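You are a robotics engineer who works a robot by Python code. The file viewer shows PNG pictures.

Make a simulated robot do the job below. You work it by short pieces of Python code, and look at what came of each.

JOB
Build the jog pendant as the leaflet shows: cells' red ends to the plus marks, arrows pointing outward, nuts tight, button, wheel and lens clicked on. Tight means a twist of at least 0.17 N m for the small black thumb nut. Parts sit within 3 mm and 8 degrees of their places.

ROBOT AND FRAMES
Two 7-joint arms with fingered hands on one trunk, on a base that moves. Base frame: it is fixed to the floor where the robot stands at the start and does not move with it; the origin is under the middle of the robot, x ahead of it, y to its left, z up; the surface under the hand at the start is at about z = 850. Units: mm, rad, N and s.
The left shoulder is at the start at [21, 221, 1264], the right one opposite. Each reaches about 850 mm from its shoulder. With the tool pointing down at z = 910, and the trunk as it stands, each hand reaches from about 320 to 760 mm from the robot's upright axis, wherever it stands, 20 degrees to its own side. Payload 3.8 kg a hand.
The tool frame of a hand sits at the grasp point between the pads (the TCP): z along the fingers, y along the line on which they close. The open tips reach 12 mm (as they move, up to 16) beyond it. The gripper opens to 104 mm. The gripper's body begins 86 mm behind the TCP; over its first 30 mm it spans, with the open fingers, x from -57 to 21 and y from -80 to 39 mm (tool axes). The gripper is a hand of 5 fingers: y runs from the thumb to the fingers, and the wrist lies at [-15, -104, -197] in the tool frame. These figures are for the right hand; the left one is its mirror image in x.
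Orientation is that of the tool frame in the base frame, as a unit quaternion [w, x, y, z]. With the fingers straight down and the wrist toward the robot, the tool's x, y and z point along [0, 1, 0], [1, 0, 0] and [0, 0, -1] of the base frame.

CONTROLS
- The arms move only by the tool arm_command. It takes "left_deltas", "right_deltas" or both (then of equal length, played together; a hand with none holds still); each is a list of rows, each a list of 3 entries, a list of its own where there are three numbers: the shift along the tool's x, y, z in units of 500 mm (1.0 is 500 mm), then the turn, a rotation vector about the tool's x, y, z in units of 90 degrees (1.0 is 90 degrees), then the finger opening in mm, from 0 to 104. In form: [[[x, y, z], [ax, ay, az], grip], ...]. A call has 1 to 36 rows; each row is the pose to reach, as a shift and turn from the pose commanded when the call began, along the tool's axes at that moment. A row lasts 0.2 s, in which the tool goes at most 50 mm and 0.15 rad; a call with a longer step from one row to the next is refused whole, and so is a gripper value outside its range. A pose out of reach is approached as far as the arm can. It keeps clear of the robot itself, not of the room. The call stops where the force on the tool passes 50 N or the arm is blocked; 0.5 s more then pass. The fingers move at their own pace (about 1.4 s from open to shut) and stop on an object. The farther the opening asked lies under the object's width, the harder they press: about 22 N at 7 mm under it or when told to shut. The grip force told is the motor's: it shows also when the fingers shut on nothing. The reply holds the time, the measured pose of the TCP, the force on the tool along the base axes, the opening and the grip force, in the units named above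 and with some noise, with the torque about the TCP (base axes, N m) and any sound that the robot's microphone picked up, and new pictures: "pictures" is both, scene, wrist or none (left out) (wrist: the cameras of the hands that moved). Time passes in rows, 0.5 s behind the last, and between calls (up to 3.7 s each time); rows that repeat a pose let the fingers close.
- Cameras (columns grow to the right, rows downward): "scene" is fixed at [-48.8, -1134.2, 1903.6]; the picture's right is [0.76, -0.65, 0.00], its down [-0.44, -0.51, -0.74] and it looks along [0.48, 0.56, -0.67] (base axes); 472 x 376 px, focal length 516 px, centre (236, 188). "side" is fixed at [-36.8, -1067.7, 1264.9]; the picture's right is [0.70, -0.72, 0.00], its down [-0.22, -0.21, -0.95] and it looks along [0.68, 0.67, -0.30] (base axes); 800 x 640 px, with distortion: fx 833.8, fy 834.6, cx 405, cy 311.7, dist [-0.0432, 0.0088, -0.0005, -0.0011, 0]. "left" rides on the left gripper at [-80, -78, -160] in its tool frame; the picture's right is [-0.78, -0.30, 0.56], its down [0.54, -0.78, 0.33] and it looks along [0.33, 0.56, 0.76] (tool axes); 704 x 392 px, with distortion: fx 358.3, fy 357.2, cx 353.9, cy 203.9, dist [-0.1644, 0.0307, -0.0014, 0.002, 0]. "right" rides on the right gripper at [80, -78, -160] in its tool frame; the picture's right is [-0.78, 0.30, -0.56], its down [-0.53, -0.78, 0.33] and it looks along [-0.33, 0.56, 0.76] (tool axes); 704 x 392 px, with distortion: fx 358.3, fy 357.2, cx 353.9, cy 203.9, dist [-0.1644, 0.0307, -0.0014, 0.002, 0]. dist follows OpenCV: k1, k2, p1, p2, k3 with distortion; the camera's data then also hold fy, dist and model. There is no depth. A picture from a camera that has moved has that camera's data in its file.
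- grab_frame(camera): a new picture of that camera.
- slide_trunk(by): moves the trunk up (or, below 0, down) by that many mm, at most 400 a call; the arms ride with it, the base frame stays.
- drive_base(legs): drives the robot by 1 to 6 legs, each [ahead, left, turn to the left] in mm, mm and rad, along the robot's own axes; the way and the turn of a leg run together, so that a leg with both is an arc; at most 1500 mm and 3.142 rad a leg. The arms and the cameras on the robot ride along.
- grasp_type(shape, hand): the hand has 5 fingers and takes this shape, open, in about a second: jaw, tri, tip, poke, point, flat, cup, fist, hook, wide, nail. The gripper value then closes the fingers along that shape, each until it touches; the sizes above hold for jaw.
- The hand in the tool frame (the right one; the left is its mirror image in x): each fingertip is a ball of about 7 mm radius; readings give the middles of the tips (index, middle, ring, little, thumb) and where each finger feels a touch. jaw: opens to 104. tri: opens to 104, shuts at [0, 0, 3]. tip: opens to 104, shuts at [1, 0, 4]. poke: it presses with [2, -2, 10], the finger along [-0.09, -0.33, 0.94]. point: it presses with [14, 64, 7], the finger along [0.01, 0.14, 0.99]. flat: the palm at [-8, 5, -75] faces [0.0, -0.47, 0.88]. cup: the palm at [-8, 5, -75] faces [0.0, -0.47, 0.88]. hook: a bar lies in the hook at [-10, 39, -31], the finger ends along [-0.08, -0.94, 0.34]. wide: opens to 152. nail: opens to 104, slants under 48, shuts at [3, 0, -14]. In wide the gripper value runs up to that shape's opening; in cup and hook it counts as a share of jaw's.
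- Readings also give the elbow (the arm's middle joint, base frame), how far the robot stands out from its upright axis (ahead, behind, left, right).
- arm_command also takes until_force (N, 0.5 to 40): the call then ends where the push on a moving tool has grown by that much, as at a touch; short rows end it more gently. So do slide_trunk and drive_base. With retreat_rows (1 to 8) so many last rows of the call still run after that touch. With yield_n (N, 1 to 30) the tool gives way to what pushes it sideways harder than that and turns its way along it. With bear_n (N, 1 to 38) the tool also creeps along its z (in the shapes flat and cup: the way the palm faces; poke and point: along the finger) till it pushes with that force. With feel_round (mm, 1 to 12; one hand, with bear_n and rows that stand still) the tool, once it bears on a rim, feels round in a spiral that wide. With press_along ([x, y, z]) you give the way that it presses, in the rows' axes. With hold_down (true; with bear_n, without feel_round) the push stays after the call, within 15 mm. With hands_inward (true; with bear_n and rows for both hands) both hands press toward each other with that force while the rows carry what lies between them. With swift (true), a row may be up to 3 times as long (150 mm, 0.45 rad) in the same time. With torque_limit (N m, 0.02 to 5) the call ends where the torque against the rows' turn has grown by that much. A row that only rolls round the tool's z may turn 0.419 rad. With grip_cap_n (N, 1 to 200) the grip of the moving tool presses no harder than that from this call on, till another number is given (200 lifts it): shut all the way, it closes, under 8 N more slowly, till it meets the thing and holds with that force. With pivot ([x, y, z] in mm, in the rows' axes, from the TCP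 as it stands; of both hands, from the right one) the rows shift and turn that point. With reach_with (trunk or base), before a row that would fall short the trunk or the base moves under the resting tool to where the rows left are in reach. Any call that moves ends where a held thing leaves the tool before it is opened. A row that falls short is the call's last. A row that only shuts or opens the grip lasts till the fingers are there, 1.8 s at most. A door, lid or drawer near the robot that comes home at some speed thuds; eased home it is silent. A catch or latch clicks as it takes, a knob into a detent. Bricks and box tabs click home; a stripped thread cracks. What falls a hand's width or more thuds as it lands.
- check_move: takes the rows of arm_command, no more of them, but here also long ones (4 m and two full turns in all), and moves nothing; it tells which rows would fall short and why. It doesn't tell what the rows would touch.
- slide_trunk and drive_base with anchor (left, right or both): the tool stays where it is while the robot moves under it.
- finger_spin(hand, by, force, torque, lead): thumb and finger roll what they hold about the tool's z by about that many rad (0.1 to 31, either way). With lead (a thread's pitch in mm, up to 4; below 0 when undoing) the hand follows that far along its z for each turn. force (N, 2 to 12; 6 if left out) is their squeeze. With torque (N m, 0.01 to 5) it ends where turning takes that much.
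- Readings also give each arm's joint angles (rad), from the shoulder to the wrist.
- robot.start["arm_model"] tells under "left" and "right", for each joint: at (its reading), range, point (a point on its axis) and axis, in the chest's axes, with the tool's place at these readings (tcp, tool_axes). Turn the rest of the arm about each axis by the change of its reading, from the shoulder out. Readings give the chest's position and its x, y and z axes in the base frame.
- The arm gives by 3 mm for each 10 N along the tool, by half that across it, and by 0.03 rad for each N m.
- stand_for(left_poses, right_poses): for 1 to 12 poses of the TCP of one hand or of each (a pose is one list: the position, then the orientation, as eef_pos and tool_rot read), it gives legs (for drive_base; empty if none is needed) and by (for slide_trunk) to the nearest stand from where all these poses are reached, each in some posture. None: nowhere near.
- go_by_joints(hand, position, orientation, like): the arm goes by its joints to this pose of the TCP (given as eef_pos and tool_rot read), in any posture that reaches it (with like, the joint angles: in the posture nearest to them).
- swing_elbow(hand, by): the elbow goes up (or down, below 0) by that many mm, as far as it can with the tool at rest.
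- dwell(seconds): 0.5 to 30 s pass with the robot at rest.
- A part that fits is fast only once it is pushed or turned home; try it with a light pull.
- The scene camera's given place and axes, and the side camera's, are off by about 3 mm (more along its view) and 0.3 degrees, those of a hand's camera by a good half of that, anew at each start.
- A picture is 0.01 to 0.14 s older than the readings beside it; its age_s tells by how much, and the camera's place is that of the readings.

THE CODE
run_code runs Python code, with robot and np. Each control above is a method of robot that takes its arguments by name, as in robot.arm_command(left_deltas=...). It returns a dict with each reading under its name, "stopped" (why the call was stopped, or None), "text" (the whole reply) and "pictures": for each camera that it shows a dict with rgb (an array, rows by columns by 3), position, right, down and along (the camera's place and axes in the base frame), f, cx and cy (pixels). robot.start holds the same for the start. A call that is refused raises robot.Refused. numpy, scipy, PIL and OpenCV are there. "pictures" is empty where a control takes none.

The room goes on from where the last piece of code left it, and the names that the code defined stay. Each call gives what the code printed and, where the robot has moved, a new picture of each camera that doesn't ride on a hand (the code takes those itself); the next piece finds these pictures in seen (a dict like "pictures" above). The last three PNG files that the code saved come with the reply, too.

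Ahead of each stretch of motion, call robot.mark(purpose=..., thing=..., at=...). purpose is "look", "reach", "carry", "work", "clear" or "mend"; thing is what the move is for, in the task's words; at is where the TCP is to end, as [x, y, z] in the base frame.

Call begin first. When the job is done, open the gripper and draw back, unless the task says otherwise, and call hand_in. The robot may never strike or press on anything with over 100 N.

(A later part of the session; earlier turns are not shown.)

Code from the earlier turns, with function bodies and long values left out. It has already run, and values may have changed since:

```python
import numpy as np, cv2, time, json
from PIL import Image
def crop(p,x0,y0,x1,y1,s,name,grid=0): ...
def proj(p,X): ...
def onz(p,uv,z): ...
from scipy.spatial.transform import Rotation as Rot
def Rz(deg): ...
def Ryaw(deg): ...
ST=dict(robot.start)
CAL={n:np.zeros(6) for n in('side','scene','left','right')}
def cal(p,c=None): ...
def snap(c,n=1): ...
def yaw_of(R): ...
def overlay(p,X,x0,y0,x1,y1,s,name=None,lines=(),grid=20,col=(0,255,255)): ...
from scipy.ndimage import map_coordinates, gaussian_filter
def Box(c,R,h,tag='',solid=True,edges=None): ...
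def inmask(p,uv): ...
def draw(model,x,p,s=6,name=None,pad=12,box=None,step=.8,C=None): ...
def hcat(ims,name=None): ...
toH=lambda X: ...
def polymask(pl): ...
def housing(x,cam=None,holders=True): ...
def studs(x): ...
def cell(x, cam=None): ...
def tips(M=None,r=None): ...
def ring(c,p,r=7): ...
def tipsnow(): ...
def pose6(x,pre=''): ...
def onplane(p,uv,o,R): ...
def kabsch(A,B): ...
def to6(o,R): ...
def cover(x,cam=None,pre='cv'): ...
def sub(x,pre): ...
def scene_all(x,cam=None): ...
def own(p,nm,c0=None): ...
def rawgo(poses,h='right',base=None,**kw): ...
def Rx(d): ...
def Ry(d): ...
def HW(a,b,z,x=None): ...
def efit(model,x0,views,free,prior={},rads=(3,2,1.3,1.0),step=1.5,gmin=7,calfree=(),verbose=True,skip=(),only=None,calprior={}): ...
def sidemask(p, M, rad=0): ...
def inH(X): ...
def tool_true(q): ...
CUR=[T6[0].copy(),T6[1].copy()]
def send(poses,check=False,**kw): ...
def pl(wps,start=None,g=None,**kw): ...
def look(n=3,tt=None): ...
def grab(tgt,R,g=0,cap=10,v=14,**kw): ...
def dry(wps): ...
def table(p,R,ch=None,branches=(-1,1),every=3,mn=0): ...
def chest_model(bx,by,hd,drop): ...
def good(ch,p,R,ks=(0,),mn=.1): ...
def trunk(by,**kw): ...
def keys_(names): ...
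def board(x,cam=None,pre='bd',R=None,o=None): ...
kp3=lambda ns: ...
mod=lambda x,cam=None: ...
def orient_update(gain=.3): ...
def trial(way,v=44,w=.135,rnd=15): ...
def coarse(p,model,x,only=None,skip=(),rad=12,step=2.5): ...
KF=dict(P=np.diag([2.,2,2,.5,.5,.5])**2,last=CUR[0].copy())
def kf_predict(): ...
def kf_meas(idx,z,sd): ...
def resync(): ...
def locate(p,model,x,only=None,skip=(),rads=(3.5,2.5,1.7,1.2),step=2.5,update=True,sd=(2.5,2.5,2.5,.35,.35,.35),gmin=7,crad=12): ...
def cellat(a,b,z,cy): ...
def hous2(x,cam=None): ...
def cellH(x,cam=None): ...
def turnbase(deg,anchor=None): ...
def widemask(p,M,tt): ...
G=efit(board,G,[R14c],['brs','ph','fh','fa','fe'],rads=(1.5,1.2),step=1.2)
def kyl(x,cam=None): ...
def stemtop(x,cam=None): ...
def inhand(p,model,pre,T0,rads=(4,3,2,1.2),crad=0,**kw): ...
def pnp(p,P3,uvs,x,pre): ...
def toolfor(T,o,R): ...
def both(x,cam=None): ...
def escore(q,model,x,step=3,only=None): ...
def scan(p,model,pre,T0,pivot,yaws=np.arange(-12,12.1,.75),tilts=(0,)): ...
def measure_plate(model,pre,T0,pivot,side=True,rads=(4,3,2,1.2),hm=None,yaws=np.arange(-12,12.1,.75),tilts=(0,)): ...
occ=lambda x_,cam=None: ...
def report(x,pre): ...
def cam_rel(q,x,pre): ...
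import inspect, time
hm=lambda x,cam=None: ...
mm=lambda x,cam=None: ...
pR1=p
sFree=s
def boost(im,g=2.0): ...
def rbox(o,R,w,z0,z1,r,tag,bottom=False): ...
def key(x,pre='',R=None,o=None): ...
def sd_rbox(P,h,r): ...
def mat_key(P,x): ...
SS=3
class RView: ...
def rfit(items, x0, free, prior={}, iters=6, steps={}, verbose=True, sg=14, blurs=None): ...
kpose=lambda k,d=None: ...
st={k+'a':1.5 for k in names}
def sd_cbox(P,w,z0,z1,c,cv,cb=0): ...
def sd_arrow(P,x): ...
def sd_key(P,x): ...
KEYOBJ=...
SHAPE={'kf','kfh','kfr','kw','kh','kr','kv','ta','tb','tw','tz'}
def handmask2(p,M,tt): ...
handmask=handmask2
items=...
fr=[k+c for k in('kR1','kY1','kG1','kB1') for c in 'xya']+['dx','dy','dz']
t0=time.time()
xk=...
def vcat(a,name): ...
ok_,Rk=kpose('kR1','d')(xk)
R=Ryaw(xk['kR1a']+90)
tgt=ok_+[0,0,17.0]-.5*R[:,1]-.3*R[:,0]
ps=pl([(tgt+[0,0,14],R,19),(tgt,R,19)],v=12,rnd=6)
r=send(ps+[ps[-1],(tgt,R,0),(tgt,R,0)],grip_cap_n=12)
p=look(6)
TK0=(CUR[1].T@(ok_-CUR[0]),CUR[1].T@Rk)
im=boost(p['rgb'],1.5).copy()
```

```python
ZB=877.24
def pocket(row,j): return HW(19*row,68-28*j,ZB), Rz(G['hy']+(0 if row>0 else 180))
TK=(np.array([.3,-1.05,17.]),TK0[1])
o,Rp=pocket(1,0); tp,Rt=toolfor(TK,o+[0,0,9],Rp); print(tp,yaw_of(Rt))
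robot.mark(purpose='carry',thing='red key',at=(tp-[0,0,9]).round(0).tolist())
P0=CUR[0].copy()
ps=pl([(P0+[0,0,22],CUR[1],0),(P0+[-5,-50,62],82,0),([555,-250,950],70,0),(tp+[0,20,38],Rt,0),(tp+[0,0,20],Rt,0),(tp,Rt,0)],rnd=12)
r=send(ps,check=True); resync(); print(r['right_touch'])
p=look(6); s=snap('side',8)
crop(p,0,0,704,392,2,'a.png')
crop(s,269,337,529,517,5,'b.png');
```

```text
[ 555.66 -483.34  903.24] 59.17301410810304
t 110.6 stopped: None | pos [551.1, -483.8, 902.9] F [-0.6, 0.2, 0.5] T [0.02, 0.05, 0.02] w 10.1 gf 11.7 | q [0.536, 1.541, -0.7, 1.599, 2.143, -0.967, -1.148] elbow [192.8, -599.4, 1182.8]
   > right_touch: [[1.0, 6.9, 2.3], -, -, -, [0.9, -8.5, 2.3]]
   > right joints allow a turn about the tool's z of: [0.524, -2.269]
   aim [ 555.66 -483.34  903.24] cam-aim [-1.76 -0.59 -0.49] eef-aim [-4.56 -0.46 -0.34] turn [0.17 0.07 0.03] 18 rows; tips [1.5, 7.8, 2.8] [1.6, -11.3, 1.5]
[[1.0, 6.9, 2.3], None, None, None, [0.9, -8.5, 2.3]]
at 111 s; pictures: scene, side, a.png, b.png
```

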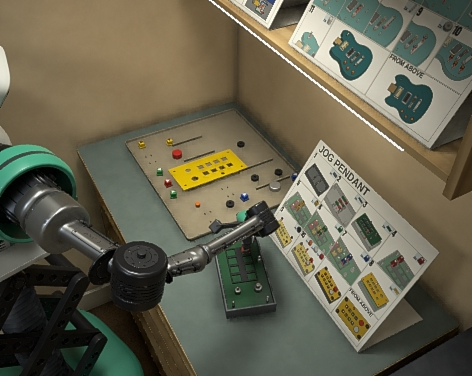

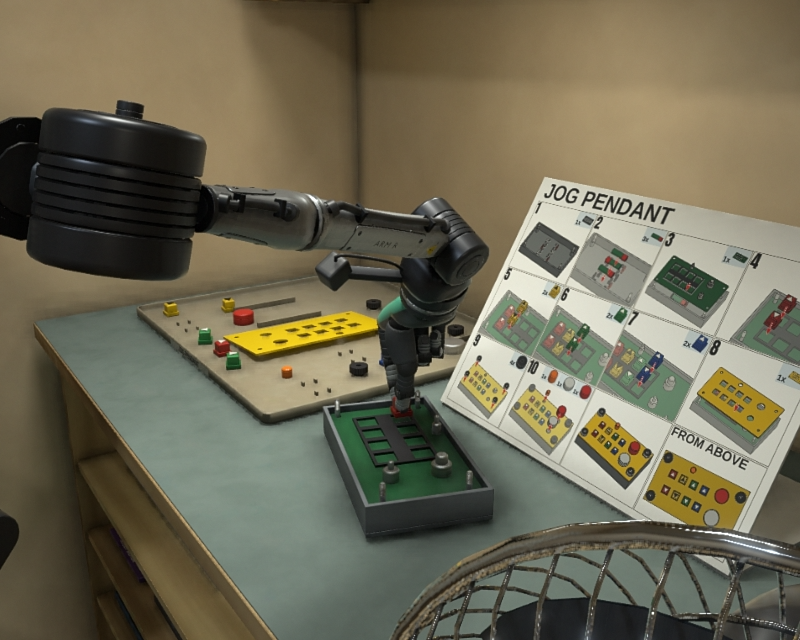

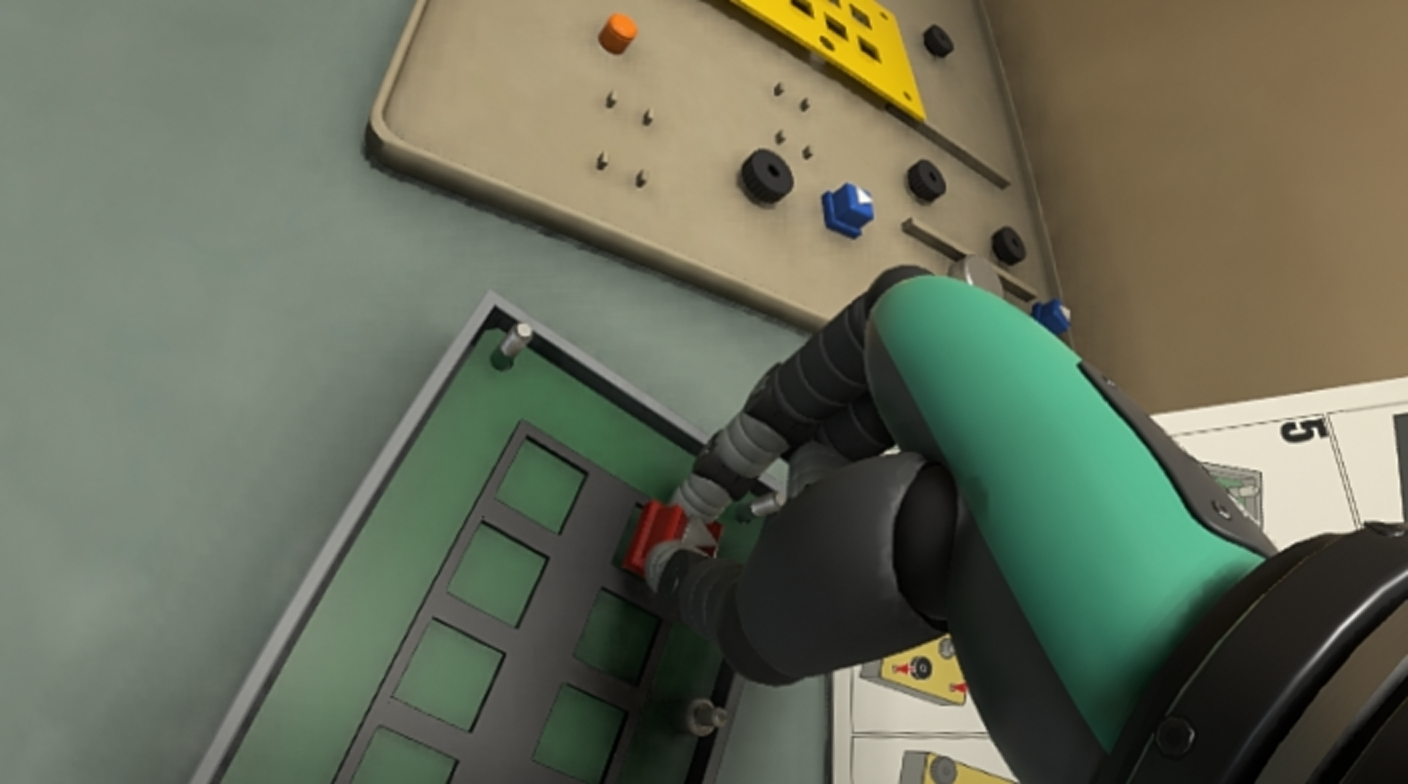

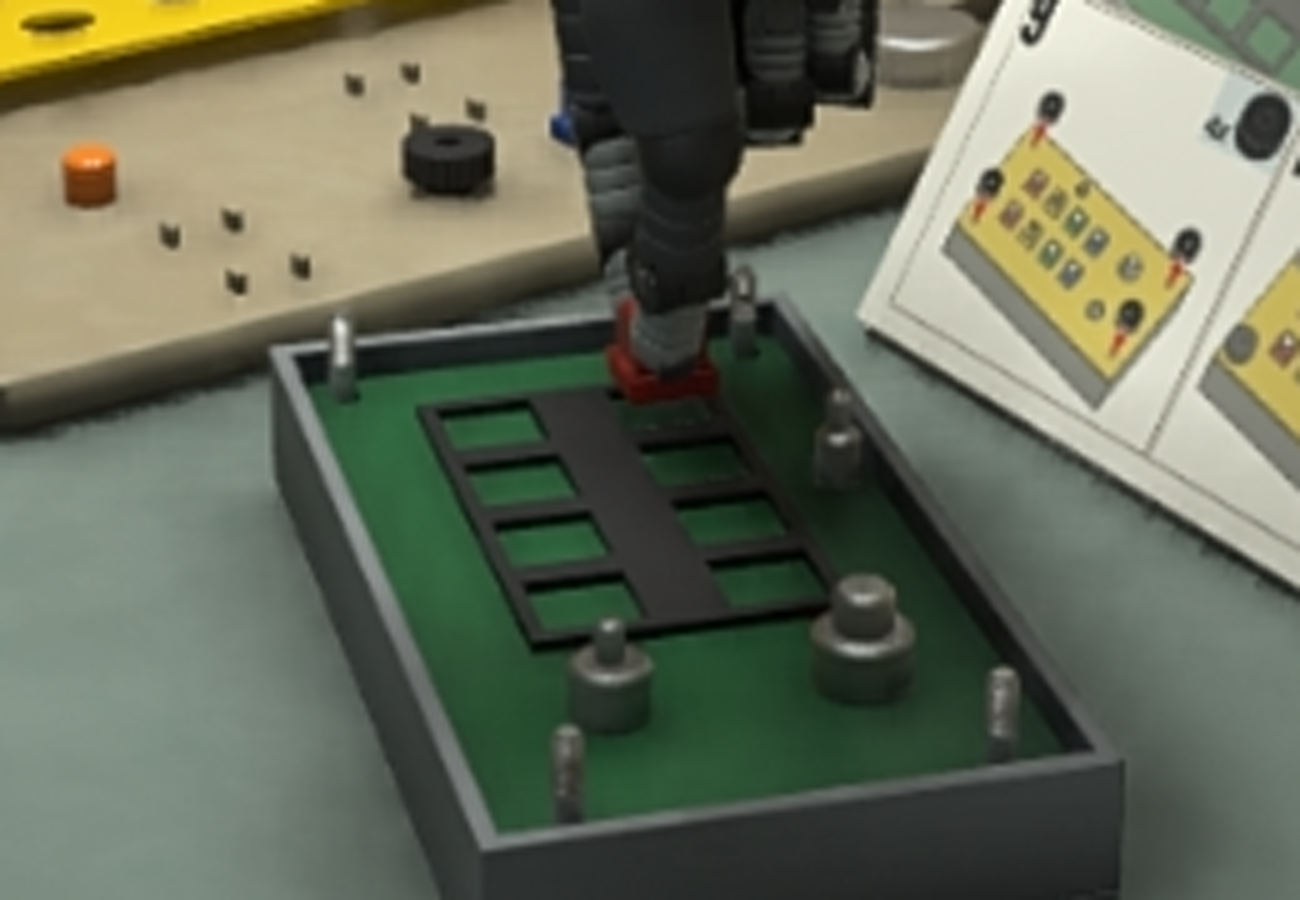

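```python
pH1=p; sH1=s
PLACED=[]
def occ_key(o,R): return [dict(Box(o+R@[0,0,9.5],R,[11.5,11.5,11],edges=''),tag='occ')]
def asm(extra=()):
    ex=list(extra)+[b for o_,R_ in PLACED for b in occ_key(o_,R_)]
    return lambda x,cam=None:board(x)+housing(x,holders=False)+ex
SK=('occ','floor','boss','bhole','board','stem','pin','corner')
ko,kR=CUR[0]+CUR[1]@TK[0],CUR[1]@TK[1]
q=locate(p,asm(occ_key(ko,kR)),G,skip=SK,crad=8)
x,C=efit(asm(),G,[q,sFree],['bdx','bdy','bdyaw','ph','fh','fa','fe','ka','kp','kb'],calfree=(q['name'],),skip=SK,rads=(1.7,1.2),step=1.5,calprior={q['name']:(np.zeros(6),[2.5,2.5,2.5,.35,.35,.35])})
print(inH([x['bdx'],x['bdy'],0]))
draw(asm(occ_key(ko,kR)),x,q,s=5,name='a.png',box=[150,140,400,392],C=C);
```

```text
[v24 n=465 e=0.28]
   cal v24 [ 1.59  3.24  0.06  0.28 -0.01  0.07] sd [0.64 0.45 0.15 0.12 0.17 0.09]
   true-aim [ 1.51 -2.31 -0.1 ] turn [ 0.27 -0.01  0.1 ]
bdx=505.05(36.09) bdy=-531.82(60.80) bdyaw=-30.72(0.06) ph=10.59(0.02) fh=2.75(0.06) fa=33.16(0.06) fe=14.20(0.08) ka=19.20(0.04) kp=28.02(0.03) kb=66.99(70.71) [v24 n=730 e=0.28] [side n=1252 e=0.14]
   cal v24 [ 2.83  2.37  1.03  0.14 -0.37 -0.05] sd [0.62 0.5  0.21 0.13 0.17 0.08]
[0.69 1.49 0.  ]
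at 111 s; pictures: a.png
```

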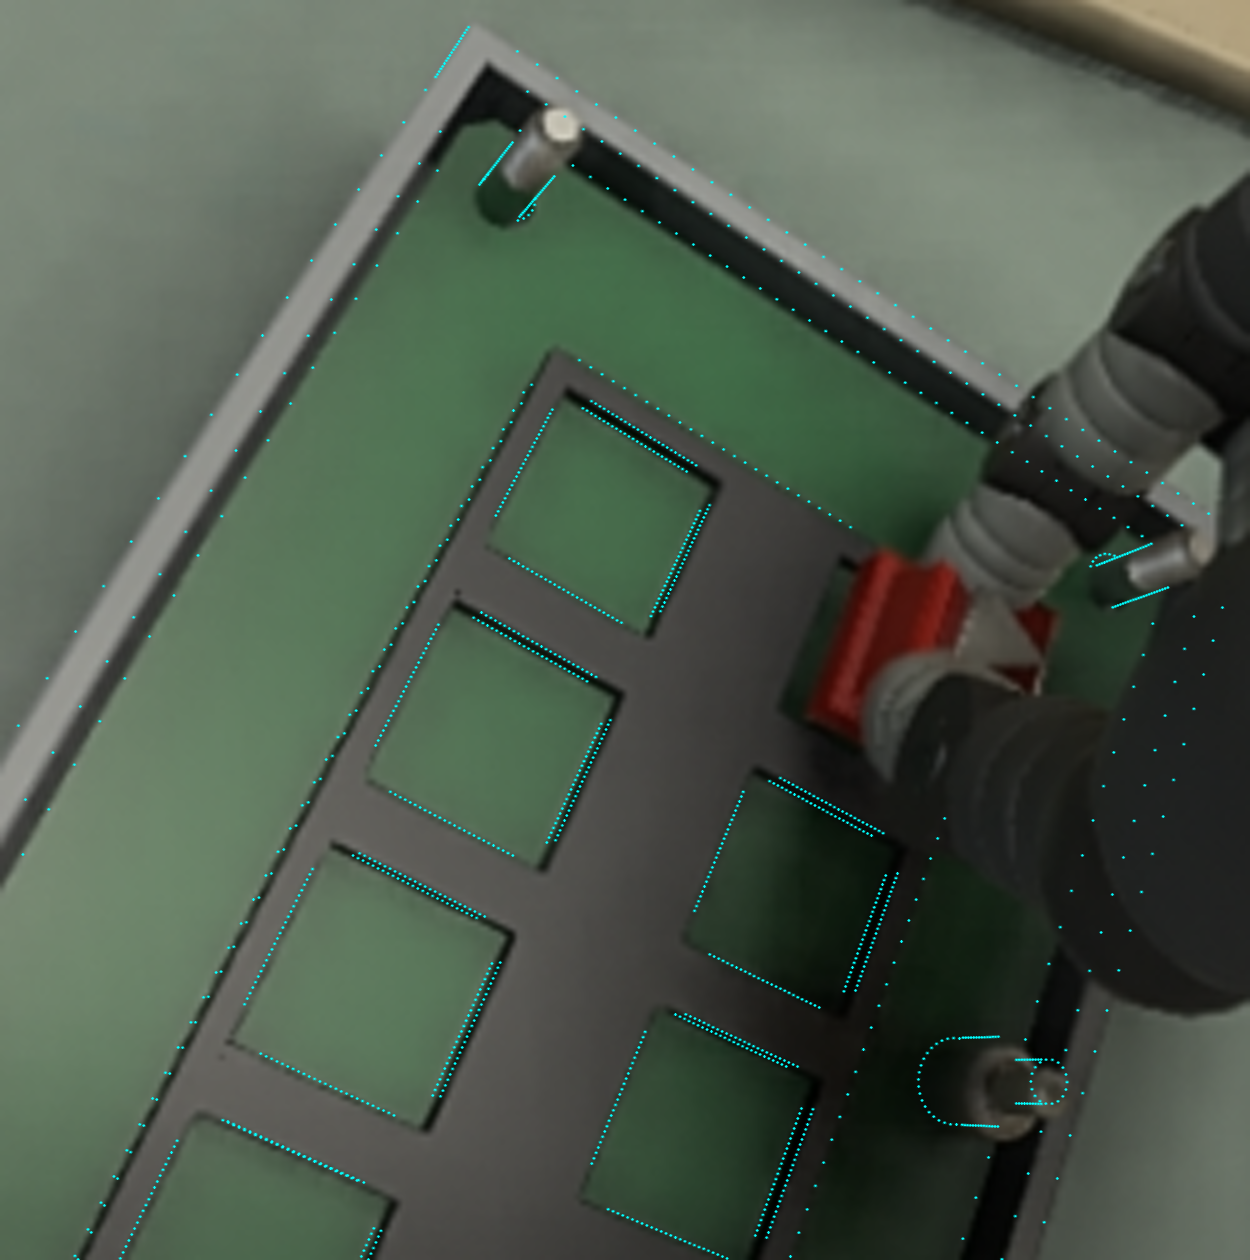

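```python
x0=dict(G); x0.update(ph=10.55,fh=2.8,fa=33.1,fe=14.1)
x,C=efit(asm(occ_key(ko,kR)),x0,[q,sFree],['bdx','bdy','bdz','bdyaw','ph','fh','fa','fe','hx','hyy','hy','ka'],prior=dict(bdz=.3,hx=.3,hyy=.3,ka=.1),calfree=(q['name'],),skip=SK,rads=(1.7,1.2,1),step=1.2,calprior={q['name']:(np.zeros(6),[2.5,2.5,2.5,.35,.35,.35])})
for k in ['bdx','bdy','bdz','bdyaw','ph','fh','fa','fe','hx','hyy','hy','ka']: G[k]=x[k]
RH=Rz(G['hy']); CAL[q['name']]=C[q['name']]; q=cal(q); q['T']=tool_true(q); CUR[0]=q['T'][0].copy(); KF['last']=CUR[0].copy()
print(inH([G['bdx'],G['bdy'],G['bdz']]),q['T'][0],np.degrees(Rot.from_matrix(q['T'][1]@CUR[1].T).as_rotvec()))
def pocket(row,j):
    o,R=pose6(G,'bd'); return o+R@[G['ka']*row,68-28*j,0], R@Rz(0 if row>0 else 180)
# background groups for the render fit
def castprims(prims,cp,d):
    T=np.full(len(d),np.inf); ID=np.full(len(d),-1); TOP=np.zeros(len(d),bool)
    for i,b in enumerate(prims):
        if not b['solid']: continue
        o=b['R'].T@(cp-b['c']); dd=d@b['R']; dd=np.where(np.abs(dd)<1e-9,1e-9,dd)
        if b['k']=='box':
            h=b['h']; t1=(-h-o)/dd; t2=(h-o)/dd; tm=np.minimum(t1,t2); tn=tm.max(1); tf=np.maximum(t1,t2).min(1); top=tm.argmax(1)==2
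        else:
            A=dd[:,0]**2+dd[:,1]**2; B=dd[:,0]*o[0]+dd[:,1]*o[1]; C_=o[0]**2+o[1]**2-b['r']**2; disc=B*B-A*C_; sq=np.sqrt(np.maximum(disc,0))
            t1=(-b['hl']-o[2])/dd[:,2]; t2=(b['hl']-o[2])/dd[:,2]; tn=np.maximum((-B-sq)/A,np.minimum(t1,t2)); tf=np.where(disc>0,np.minimum((-B+sq)/A,np.maximum(t1,t2)),-1); top=np.minimum(t1,t2)>(-B-sq)/A
        k=(tn<tf)&(tn>0)&(tn<T); T[k]=tn[k]; ID[k]=i; TOP[k]=top[k]
    return T,ID,TOP
def caps_hit(caps,cp,d):
    T=np.full(len(d),np.inf)
    for a,b,r0,r1 in caps:
        for s_ in np.linspace(0,1,max(2,int(np.linalg.norm(b-a)/1.5))):
            c=a*(1-s_)+b*s_-cp; r_=r0*(1-s_)+r1*s_; B=d@c; disc=B*B-c@c+r_*r_; T=np.where(disc>0,np.minimum(T,B-np.sqrt(np.maximum(disc,0))),T)
    return T
def fingercaps(M,tt,e=0):
    W=lambda t:np.array(t,float)@M[1].T+M[0]; i,t=np.array(tt[0],float),np.array(tt[4],float)
    return [(W(i+[0,.8,0]),W(i+[0,8.5,-17]),6.3+e,7+e),(W(i+[0,8.5,-17]),W(i+[0,17,-40]),7+e,8+e)],[(W(t),W(t+[0,-10,-17]),7.6+e,8.2+e),(W(t+[0,-10,-17]),W(t+[0,-24,-42]),8.5+e,10+e),(W(t+[0,-3,3]),W(t+[0,-7,-2]),5+e,6+e)]
class RView2(RView):
    def __init__(s,p,o,R,obj,x,M=None,tt=None,prims=None,pad=4,blur=.55,cell=14,mask=None):
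        RView.__init__(s,p,o,R,obj,x,pad,blur,cell,np.zeros(p['rgb'].shape[:2],bool) if mask is None else mask)
        ok0=s.ok.copy(); d=s.d.astype(float); cp=p['position']; s.bg=None; Tb=np.full(len(d),np.inf); gr=[]
        if prims is not None:
            Tb,ID,TOP=castprims(prims,cp,d); tags=np.array([b.get('grp','x') for b in prims]+['none'])[ID]
            for g in sorted(set(tags)):
                for tp_ in(True,False):
                    m=(tags==g)&(TOP==tp_)
                    if m.sum()>30: gr.append(m)
        s.render(o,R,x); Tk=np.where(np.isfinite(s.T),s.T,np.inf); bad=np.isfinite(Tk)&(Tb<Tk-2.5)
        dn=lambda m:m.reshape(s.shape[0]//SS,SS,s.shape[1]//SS,SS).mean((1,3))
        bad=dn(bad)>0
        if M is not None:
            near=cv2.dilate((s.cov>.3).astype(np.uint8),np.ones((7,7),np.uint8))>0
            for caps,caps0 in zip(fingercaps(M,tt,1.0),fingercaps(M,tt,0)):
                Tf=caps_hit(caps,cp,d); front=dn(Tf<np.where(np.isfinite(Tk),Tk,np.nanmedian(s.T)-2))>0
                bad|=cv2.dilate(front.astype(np.uint8),np.ones((2,2),np.uint8))>0; bad|=(dn(np.isfinite(Tf))>0)&~near
                m=np.isfinite(caps_hit(caps0,cp,d)); gr=[g&~m for g in gr]+[m]
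        s.ok=ok0&~bad; s.B=s.B[s.ok[ok0]]; s.w=np.ones(s.ok.sum()); s.bg=np.stack(gr,1).astype(np.float32) if gr else None
    def render(s,o,R,x):
        f=s.obj['sdf']; c=((s.p['position']-o)@R).astype(np.float32); d=s.d@R.astype(np.float32); lo,hi=[np.float32(v) for v in s.obj['bb'](x)]
        dd=np.where(np.abs(d)<1e-7,1e-7,d); t1=(lo-c)/dd; t2=(hi-c)/dd; tn=np.minimum(t1,t2).max(1); tf=np.maximum(t1,t2).min(1)
        idx=np.where(tn<tf)[0]; t=tn[idx]; T=np.full(len(d),np.nan,np.float32)
        for it in range(40):
            v=f(c+d[idx]*t[:,None],x); hit=v<.02; T[idx[hit]]=t[hit]; t=t+np.maximum(v,.06); k=~hit&(t<tf[idx]); idx,t=idx[k],t[k]
            if len(idx)==0: break
        s.T=T; h=np.where(np.isfinite(T))[0]; P=c+d[h]*T[h,None]; e=np.float32(.15)
        n=np.stack([f(P+e*v,x)-f(P-e*v,x) for v in np.eye(3,dtype=np.float32)],1); n/=np.linalg.norm(n,axis=1)[:,None]+1e-9
        m=s.obj['mat'](P,x); b=(m==0); zz=P[:,2]/hi[2]
        fe=[b*v for v in(1,n[:,0],n[:,1],n[:,2],n[:,2]**2,n[:,0]*n[:,1],n[:,0]*n[:,2],n[:,1]*n[:,2],zz,zz*n[:,2],P[:,0]/10,P[:,1]/10)]+[m==k for k in range(1,s.obj['nm'])]
        nb=0 if s.bg is None else s.bg.shape[1]; F=np.zeros((len(d),len(fe)+nb+1),np.float32)
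        if nb: F[:,len(fe):-1]=s.bg
        F[h]=0; F[h,:len(fe)]=np.stack(fe,1); F[h,-1]=1
        F=cv2.resize(F.reshape(s.shape+(-1,)),(s.shape[1]//SS,s.shape[0]//SS),interpolation=cv2.INTER_AREA); F=gaussian_filter(F,(s.blur,s.blur,0))
        s.cov=F[...,-1]; F=F[s.ok]; return np.c_[F[:,:-1],s.B*(1-F[:,-1:])]
def bgprims():
    pr=[dict(b,grp={'board':'board','':'frame'}.get(b['tag'],'metal')) for b in board(G) if b['solid']]+[dict(b,grp='metal' if b['tag']=='stud' else 'hous') for b in housing(G,holders=False) if b['solid']]
    for i,(o,R) in enumerate(PLACED): pr+=[dict(Box(o+R@[0,0,2.95],R,[10,10,2.95]),grp='k%d'%i),dict(Box(o+R@[0,0,9.2],R,[8,8,9.2]),grp='k%d'%i)]
    return pr
def heldkey(q,s,TK,row,j,iters=7,pri=None,name='a.png'):
    o,Rp=pocket(row,j); T_=q['T']; ko,kR=T_[0]+T_[1]@TK[0],T_[1]@TK[1]; Rb=pose6(G,'bd')[1]
    x=dict(G); x.update(zip(('ua','ub','uz'),Rb.T@(ko-o))); x.update(zip(('ra','rb','rz'),np.degrees(Rb.T@Rot.from_matrix(kR@Rp.T).as_rotvec())))
    print('   expected',{k:round(x[k],2) for k in('ua','ub','uz','ra','rb','rz')})
    pf=lambda x:(o+Rb@[x['ua'],x['ub'],x['uz']],Rot.from_rotvec(Rb@np.radians([x['ra'],x['rb'],x['rz']])).as_matrix()@Rp)
    tt=ST['right_fingertips']; pri=pri or dict(ua=1.5,ub=1.5,uz=1.2,ra=1.5,rb=1.5,rz=2); pri={k:(x[k],v) for k,v in pri.items()}; pr=bgprims()
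    for n_ in(4,iters):
        items=[(RView2(v,*pf(x),KEYOBJ,x,T_,tt,pr),pf) for v in([q] if s is None else [q,s])]
        x=rfit(items,x,['ua','ub','uz','ra','rb','rz'],prior=pri,steps=dict(ra=1.2,rb=1.2,rz=1.2),iters=n_,sg=14)
    vcat([v.show(z,1.5) for (v,_),z in zip(items,(6,11))],name)
    ko,kR=pf(x); TK1=(CUR[1].T@(ko-CUR[0]),CUR[1].T@kR); print('   in tool',T_[1].T@(ko-T_[0]))
    return TK1,x
t0=time.time(); TK1,xx=heldkey(q,sH1,TK,1,0); print(time.time()-t0)
```

```text
bdx=504.36(0.16) bdy=-532.91(0.15) bdz=877.37(0.12) bdyaw=-30.90(0.07) ph=10.57(0.02) fh=2.84(0.07) fa=33.20(0.06) fe=14.25(0.09) hx=503.80(0.08) hyy=-532.70(0.08) hy=-30.85(0.04) ka=19.01(0.03) [v24 n=830 e=0.20] [side n=1351 e=0.13]
   cal v24 [ 2.27  3.66  0.68  0.43 -0.19  0.12] sd [0.57 0.56 0.29 0.14 0.16 0.09]
[  0.59   0.11 877.37] [ 556.13 -485.81  902.46] [0.41 0.15 0.2 ]
   expected {'ua': np.float64(0.83), 'ub': np.float64(-1.97), 'uz': np.float64(8.09), 'ra': np.float64(0.28), 'rb': np.float64(0.36), 'rz': np.float64(0.26)}
ua=0.24(0.10) ub=-1.43(0.16) uz=8.63(0.21) ra=-0.22(0.53) rb=-0.64(0.36) rz=1.85(0.39) | e [5.3 6.7] it 3
ua=0.37(0.09) ub=-1.27(0.13) uz=8.53(0.18) ra=-1.31(0.39) rb=-1.17(0.35) rz=1.69(0.36) | e [5.6 7. ] it 6
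   in tool [ 0.76 -0.35 16.57]
12.693134069442749
at 111 s; pictures: a.png
```

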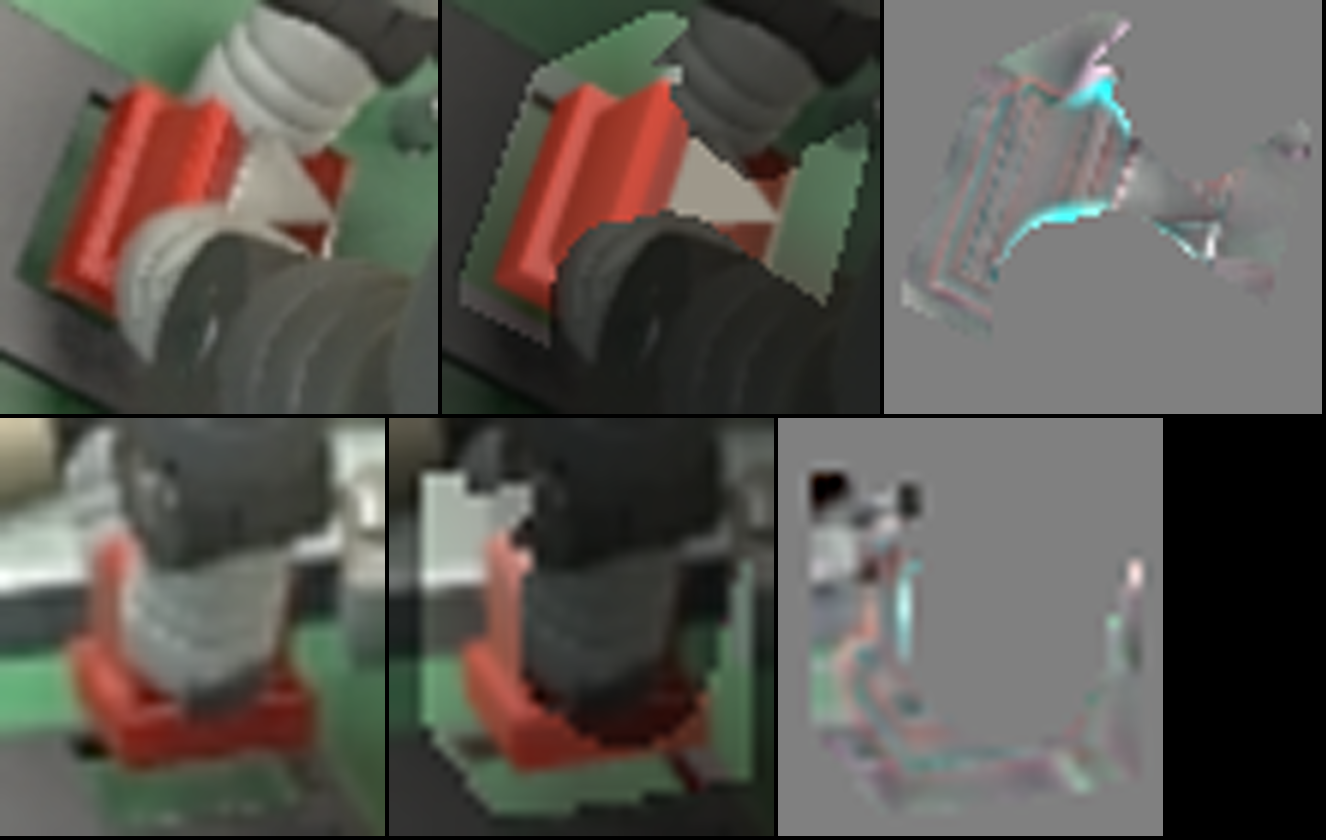

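```python
def setkey(xx,row,j,thing,extra=1.2,ft=.5,fz=.9):
    o,Rp=pocket(row,j); Rb=pose6(G,'bd')[1]; ko=o+Rb@[xx['ua'],xx['ub'],xx['uz']]
    dR=Rot.from_rotvec(-Rb@np.radians([xx['ra']*ft,xx['rb']*ft,xx['rz']*fz])).as_matrix(); Rt=dR@CUR[1]; tp=o+dR@(CUR[0]-ko)
    robot.mark(purpose='carry',thing=thing,at=tp.round(0).tolist())
    h0=xx['uz']; hs=[h for h in(8,5.8) if h<h0-1]+[4.6,3.2,1.6,.3,-extra]
    r=send([(tp+[0,0,h],Rt,0) for h in hs],until_force=3.5)
    if r['stopped']: CUR[0][:2]=tp[:2]; KF['last']=CUR[0].copy()
    print('   planned seat',tp); return r,tp
r,tp=setkey(xx,1,0,'red key')
p=look(6); s=snap('side',8)
hcat([crop(boost(p['rgb'],1.4),280,220,390,330,7,'tmp_.jpg'),crop(boost(s['rgb'],1.3),365,380,435,450,11,'tmp_.jpg')],'b.png')
ko,kR=CUR[0]+CUR[1]@TK1[0],CUR[1]@TK1[1]
q=locate(p,asm(occ_key(ko,kR)),G,skip=SK,crad=6)
TK2,x2=heldkey(q,s,(np.array([.76,-.35,16.57]),TK1[1]),1,0)
```

```text
t 112.2 stopped: None | pos [551.7, -483.8, 894.8] F [-0.8, -0.2, 1.7] T [0.03, 0.0, 0.01] w 10.1 gf 11.9 | q [0.52, 1.539, -0.712, 1.599, 2.155, -0.929, -1.141] elbow [193.8, -602.1, 1182.1]
   > right_touch: [[2.0, 7.0, 3.5], -, -, -, [0.9, -9.6, 2.2]]
   > right joints allow a turn about the tool's z of: [0.524, -2.269]
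   aim [ 556.5  -484.8   892.72] cam-aim [-3.67  1.87  1.49] eef-aim [-4.8   1.    2.08] turn [ 0.07 -0.12 -0.04] 6 rows; tips [1.5, 7.8, 2.8] [1.6, -11.3, 1.5]
   planned seat [ 556.5  -484.8   893.92]
 [v25 n=459 e=0.21]
   cal v25 [-0.44 -2.06 -1.58 -0.25  0.24 -0.07] sd [0.58 0.36 0.13 0.1  0.16 0.07]
   true-aim [-0.71  0.55  1.94] turn [-0.24 -0.2  -0.17]
   expected {'ua': np.float64(-0.71), 'ub': np.float64(-0.0), 'uz': np.float64(0.73), 'ra': np.float64(-0.77), 'rb': np.float64(-0.87), 'rz': np.float64(0.0)}
ua=-0.11(0.10) ub=0.17(0.15) uz=0.69(0.20) ra=-0.59(0.42) rb=-2.23(0.31) rz=-0.05(0.35) | e [6.2 5.9] it 3
ua=-0.08(0.10) ub=0.26(0.15) uz=0.30(0.18) ra=-0.96(0.44) rb=-1.59(0.32) rz=-0.01(0.36) | e [5.6 6. ] it 6
   in tool [ 0.14 -0.08 17.  ]
at 112 s; pictures: scene, side, b.png, a.png
```

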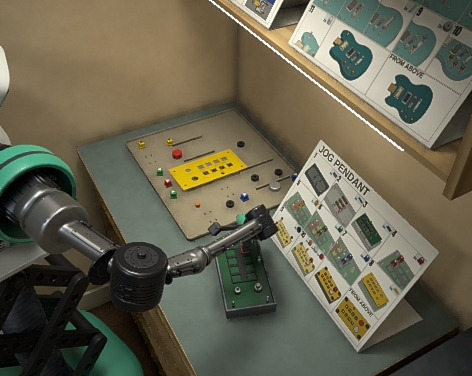

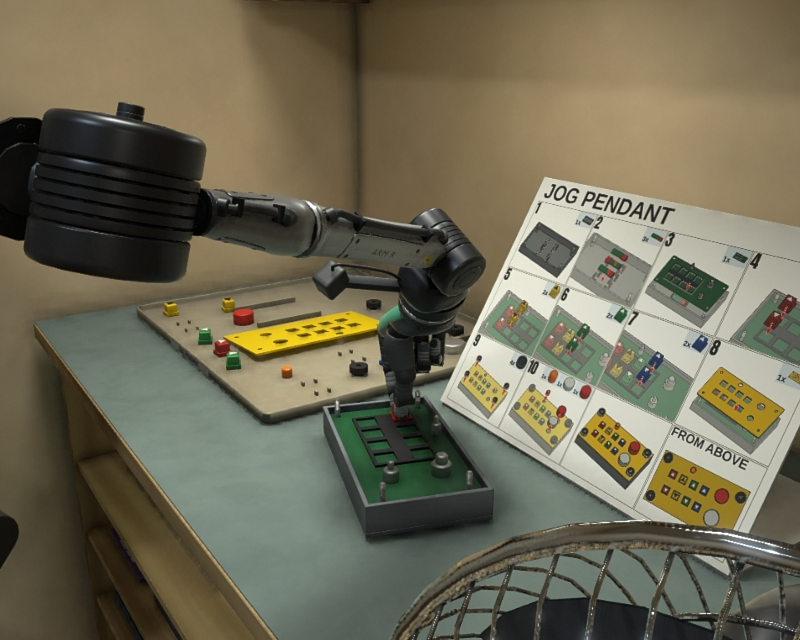

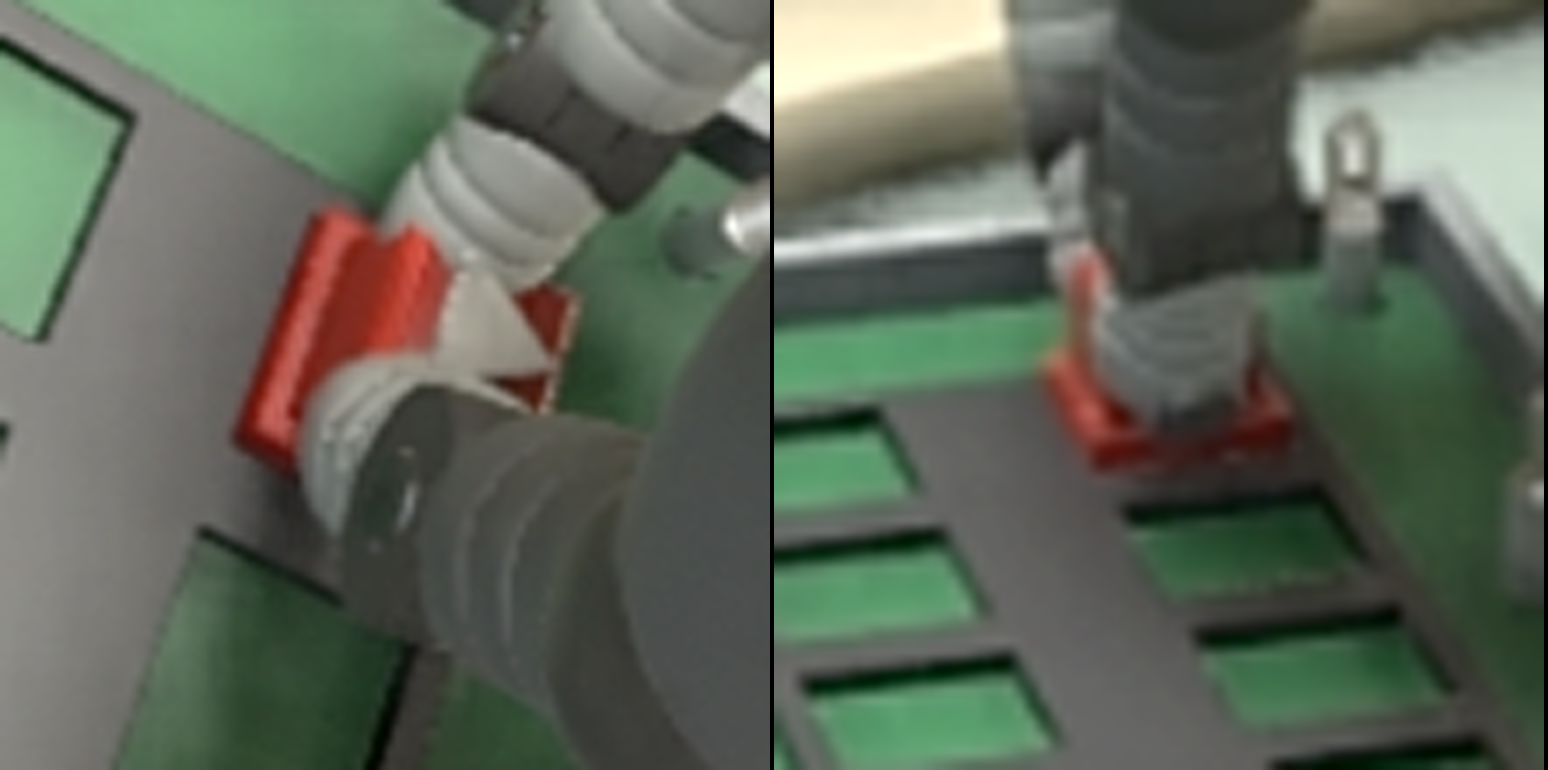

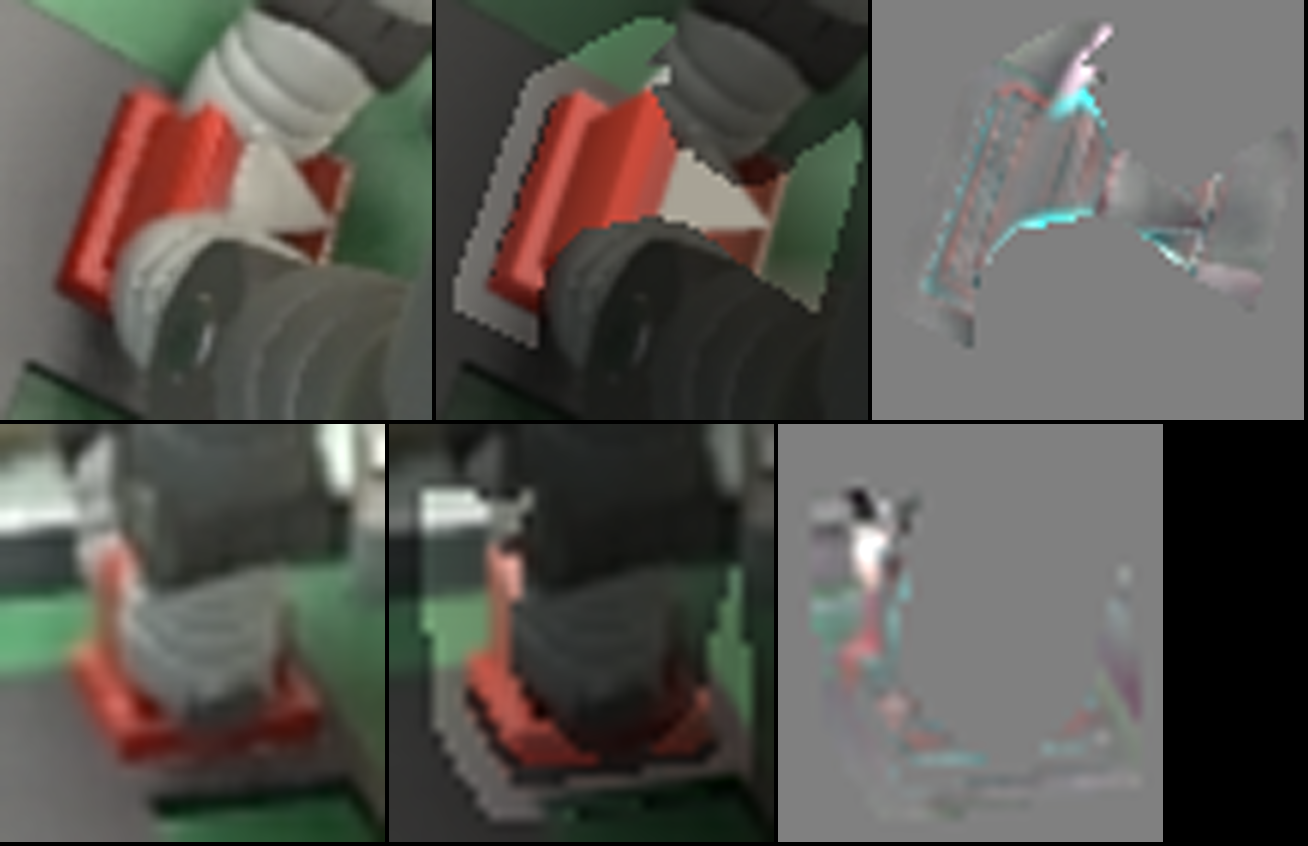

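```python
def leave(nxt,yaw,thing,via,og=21,R=None):
    P0=CUR[0].copy(); R0=CUR[1].copy(); R=Ryaw(yaw) if R is None else R
    ps=[(P0,R0,og),(P0+[0,0,7],R0,og),(P0+[0,0,24],R0,og)]
    robot.mark(purpose='reach',thing=thing,at=np.round(nxt,0).tolist())
    ps+=pl([(P0+[0,8,42],R0,og)]+via+[(np.array(nxt)+[0,-8,16],R,26),(np.array(nxt,float),R,26)],start=(ps[-1][0],R0),g=og,rnd=12)
    r=send(ps,check=True); resync(); return r
PLACED.append(pocket(1,0))
r=leave([566.8,-122.6,901],-9,'red key',[([555,-300,945],22,26)])
p=look(8); s=snap('side',8)
crop(p,0,0,704,392,2,'a.png')
crop(s,269,337,529,517,5,'b.png');
```

```text
t 116.5 stopped: None | pos [565.8, -121.9, 899.2] F [-0.5, -0.6, -0.2] T [0.01, 0.01, 0.0] w 26.1 gf 0.1 | q [0.845, 0.508, -1.018, 1.972, 0.29, -1.728, 1.262] elbow [341.4, -411.9, 1013.0]
   > right joints allow a turn about the tool's z of: [1.571, -4.189]
   aim [ 566.8 -122.6  901. ] cam-aim [-0.87  0.7  -0.73] eef-aim [-1.   0.7 -1.8] turn [-0.24 -0.16 -0.1 ] 15 rows; tips [-0.6, 20.0, 3.6] [0.0, -21.7, 2.6]
at 117 s; pictures: scene, side, a.png, b.png
```

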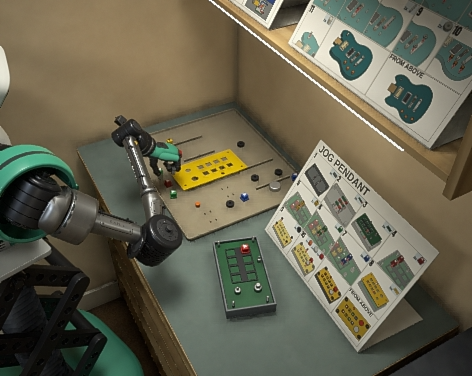

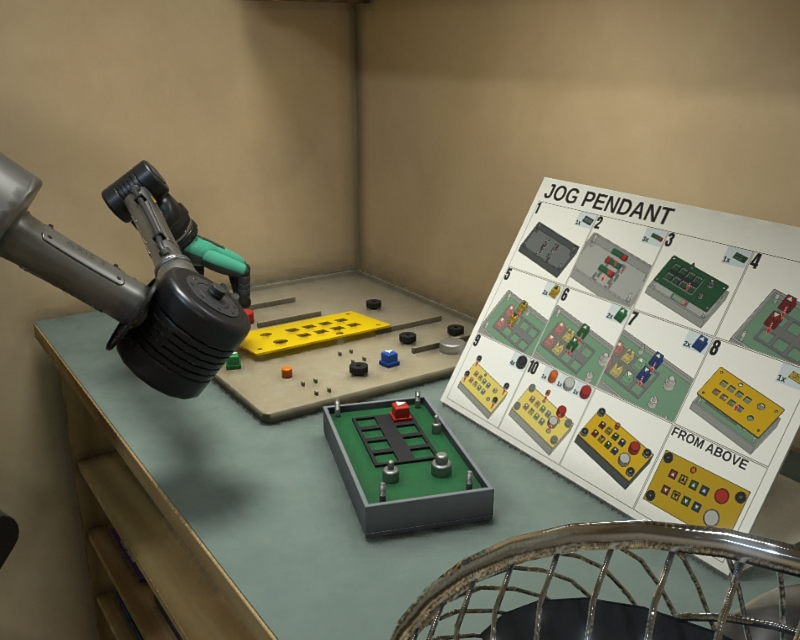

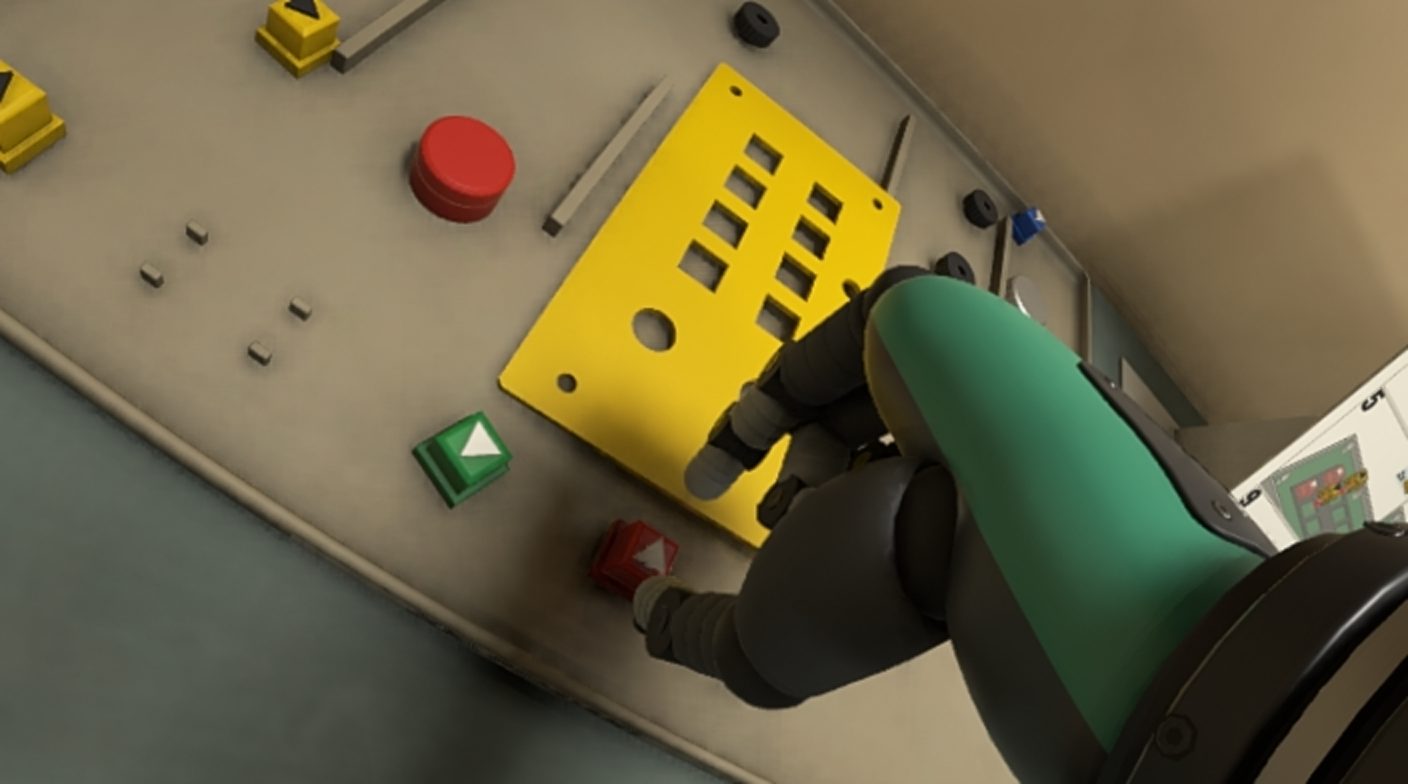

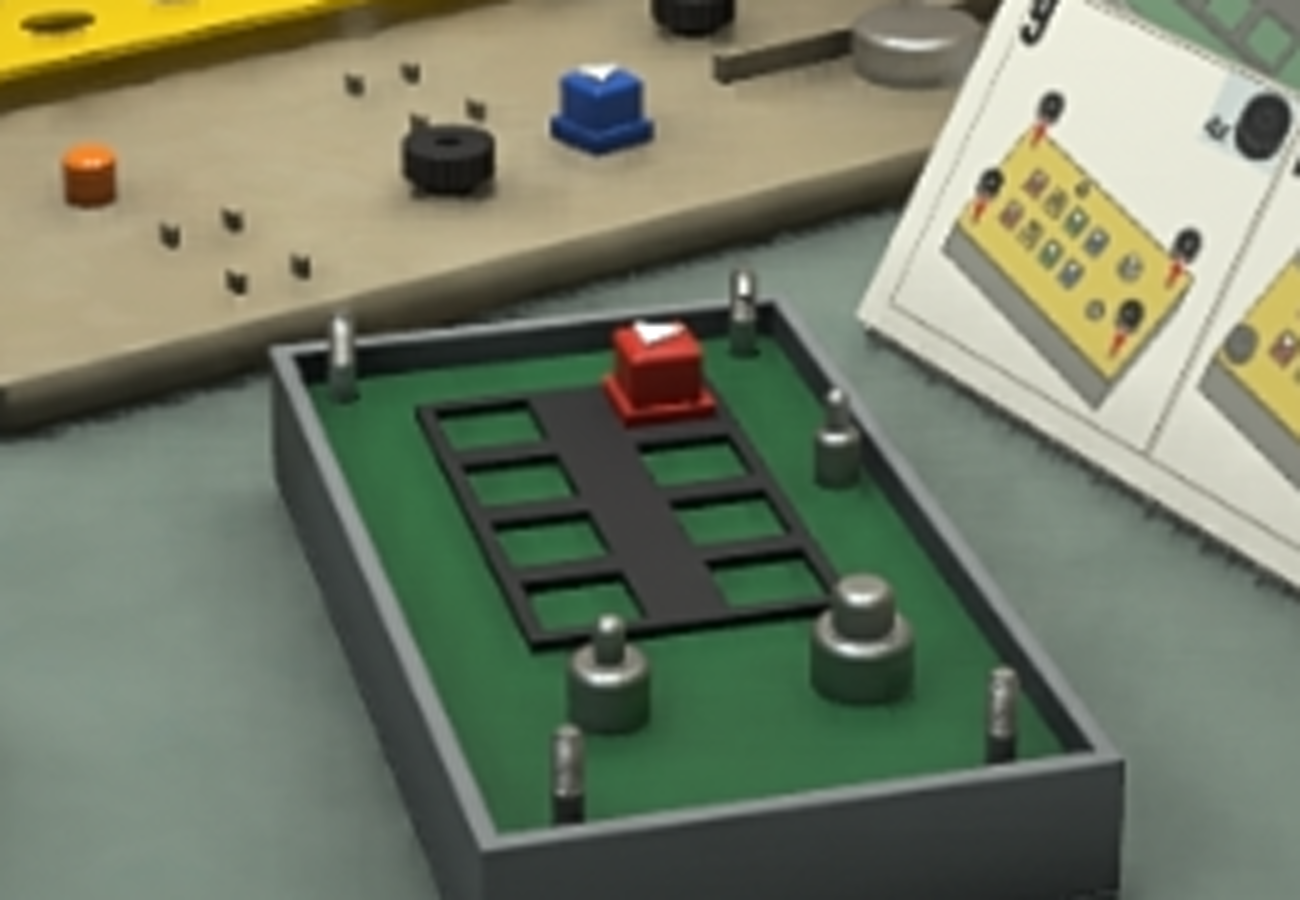

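```python
pR2=p
q=locate(p,cover,G,crad=8); qR2=q
x=dict(G); x.update(dx=0.,dy=0.,dz=0.,kR2a=-9.,kR2x=566.8,kR2y=-122.5)
nm=['kR2','kG1','kY2']
for it in range(2):
    items=[(RView2(q,*kpose(k)(x),KEYOBJ,x,q['T'] if k=='kR2' else None,ST['right_fingertips'],cell=9),kpose(k)) for k in nm]+[(RView2(sFree,*kpose(k)(x),KEYOBJ,x,cell=8),kpose(k)) for k in nm]
    x=rfit(items,x,[k+c for k in nm for c in 'xya']+['kz']+(['kfh','kh','kr','tz','ta','tb','tw','kw'] if it else []),steps={k+'a':1.5 for k in nm},iters=5,prior=dict(tz=.1))
vcat([v.show(6,1.5) for v,_ in items[:3]],'a.png')
```

```text
[v26 n=422 e=0.08]
   cal v26 [-1.38  0.3   0.74  0.02  0.18  0.17] sd [0.45 0.31 0.35 0.07 0.09 0.06]
   true-aim [ 0.04  0.31 -1.15] turn [-0.07 -0.16 -0.17]
kR2x=566.70(0.05) kR2y=-122.84(0.04) kR2a=-11.92(0.41) kG1x=577.76(0.02) kG1y=-62.98(0.02) kG1a=143.90(0.13) kY2x=690.68(0.05) kY2y=41.39(0.03) kY2a=-108.16(0.22) kz=856.47(0.04) | e [ 4.1  4.1  6.6 12.1  6.5  9.6] it 4
kR2x=566.82(0.05) kR2y=-122.84(0.05) kR2a=-11.10(0.41) kG1x=577.65(0.02) kG1y=-62.94(0.02) kG1a=144.05(0.12) kY2x=690.62(0.04) kY2y=41.27(0.03) kY2a=-108.09(0.21) kz=856.80(0.06) kfh=5.75(0.06) kh=18.41(0.06) kr=1.64(0.04) tz=1.12(0.07) ta=5.73(0.07) tb=4.11(0.04) tw=5.30(0.04) kw=7.97(0.02) | e [ 4.1  3.8  6.2 12.7  5.9 10.2] it 4
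at 117 s; pictures: a.png
```

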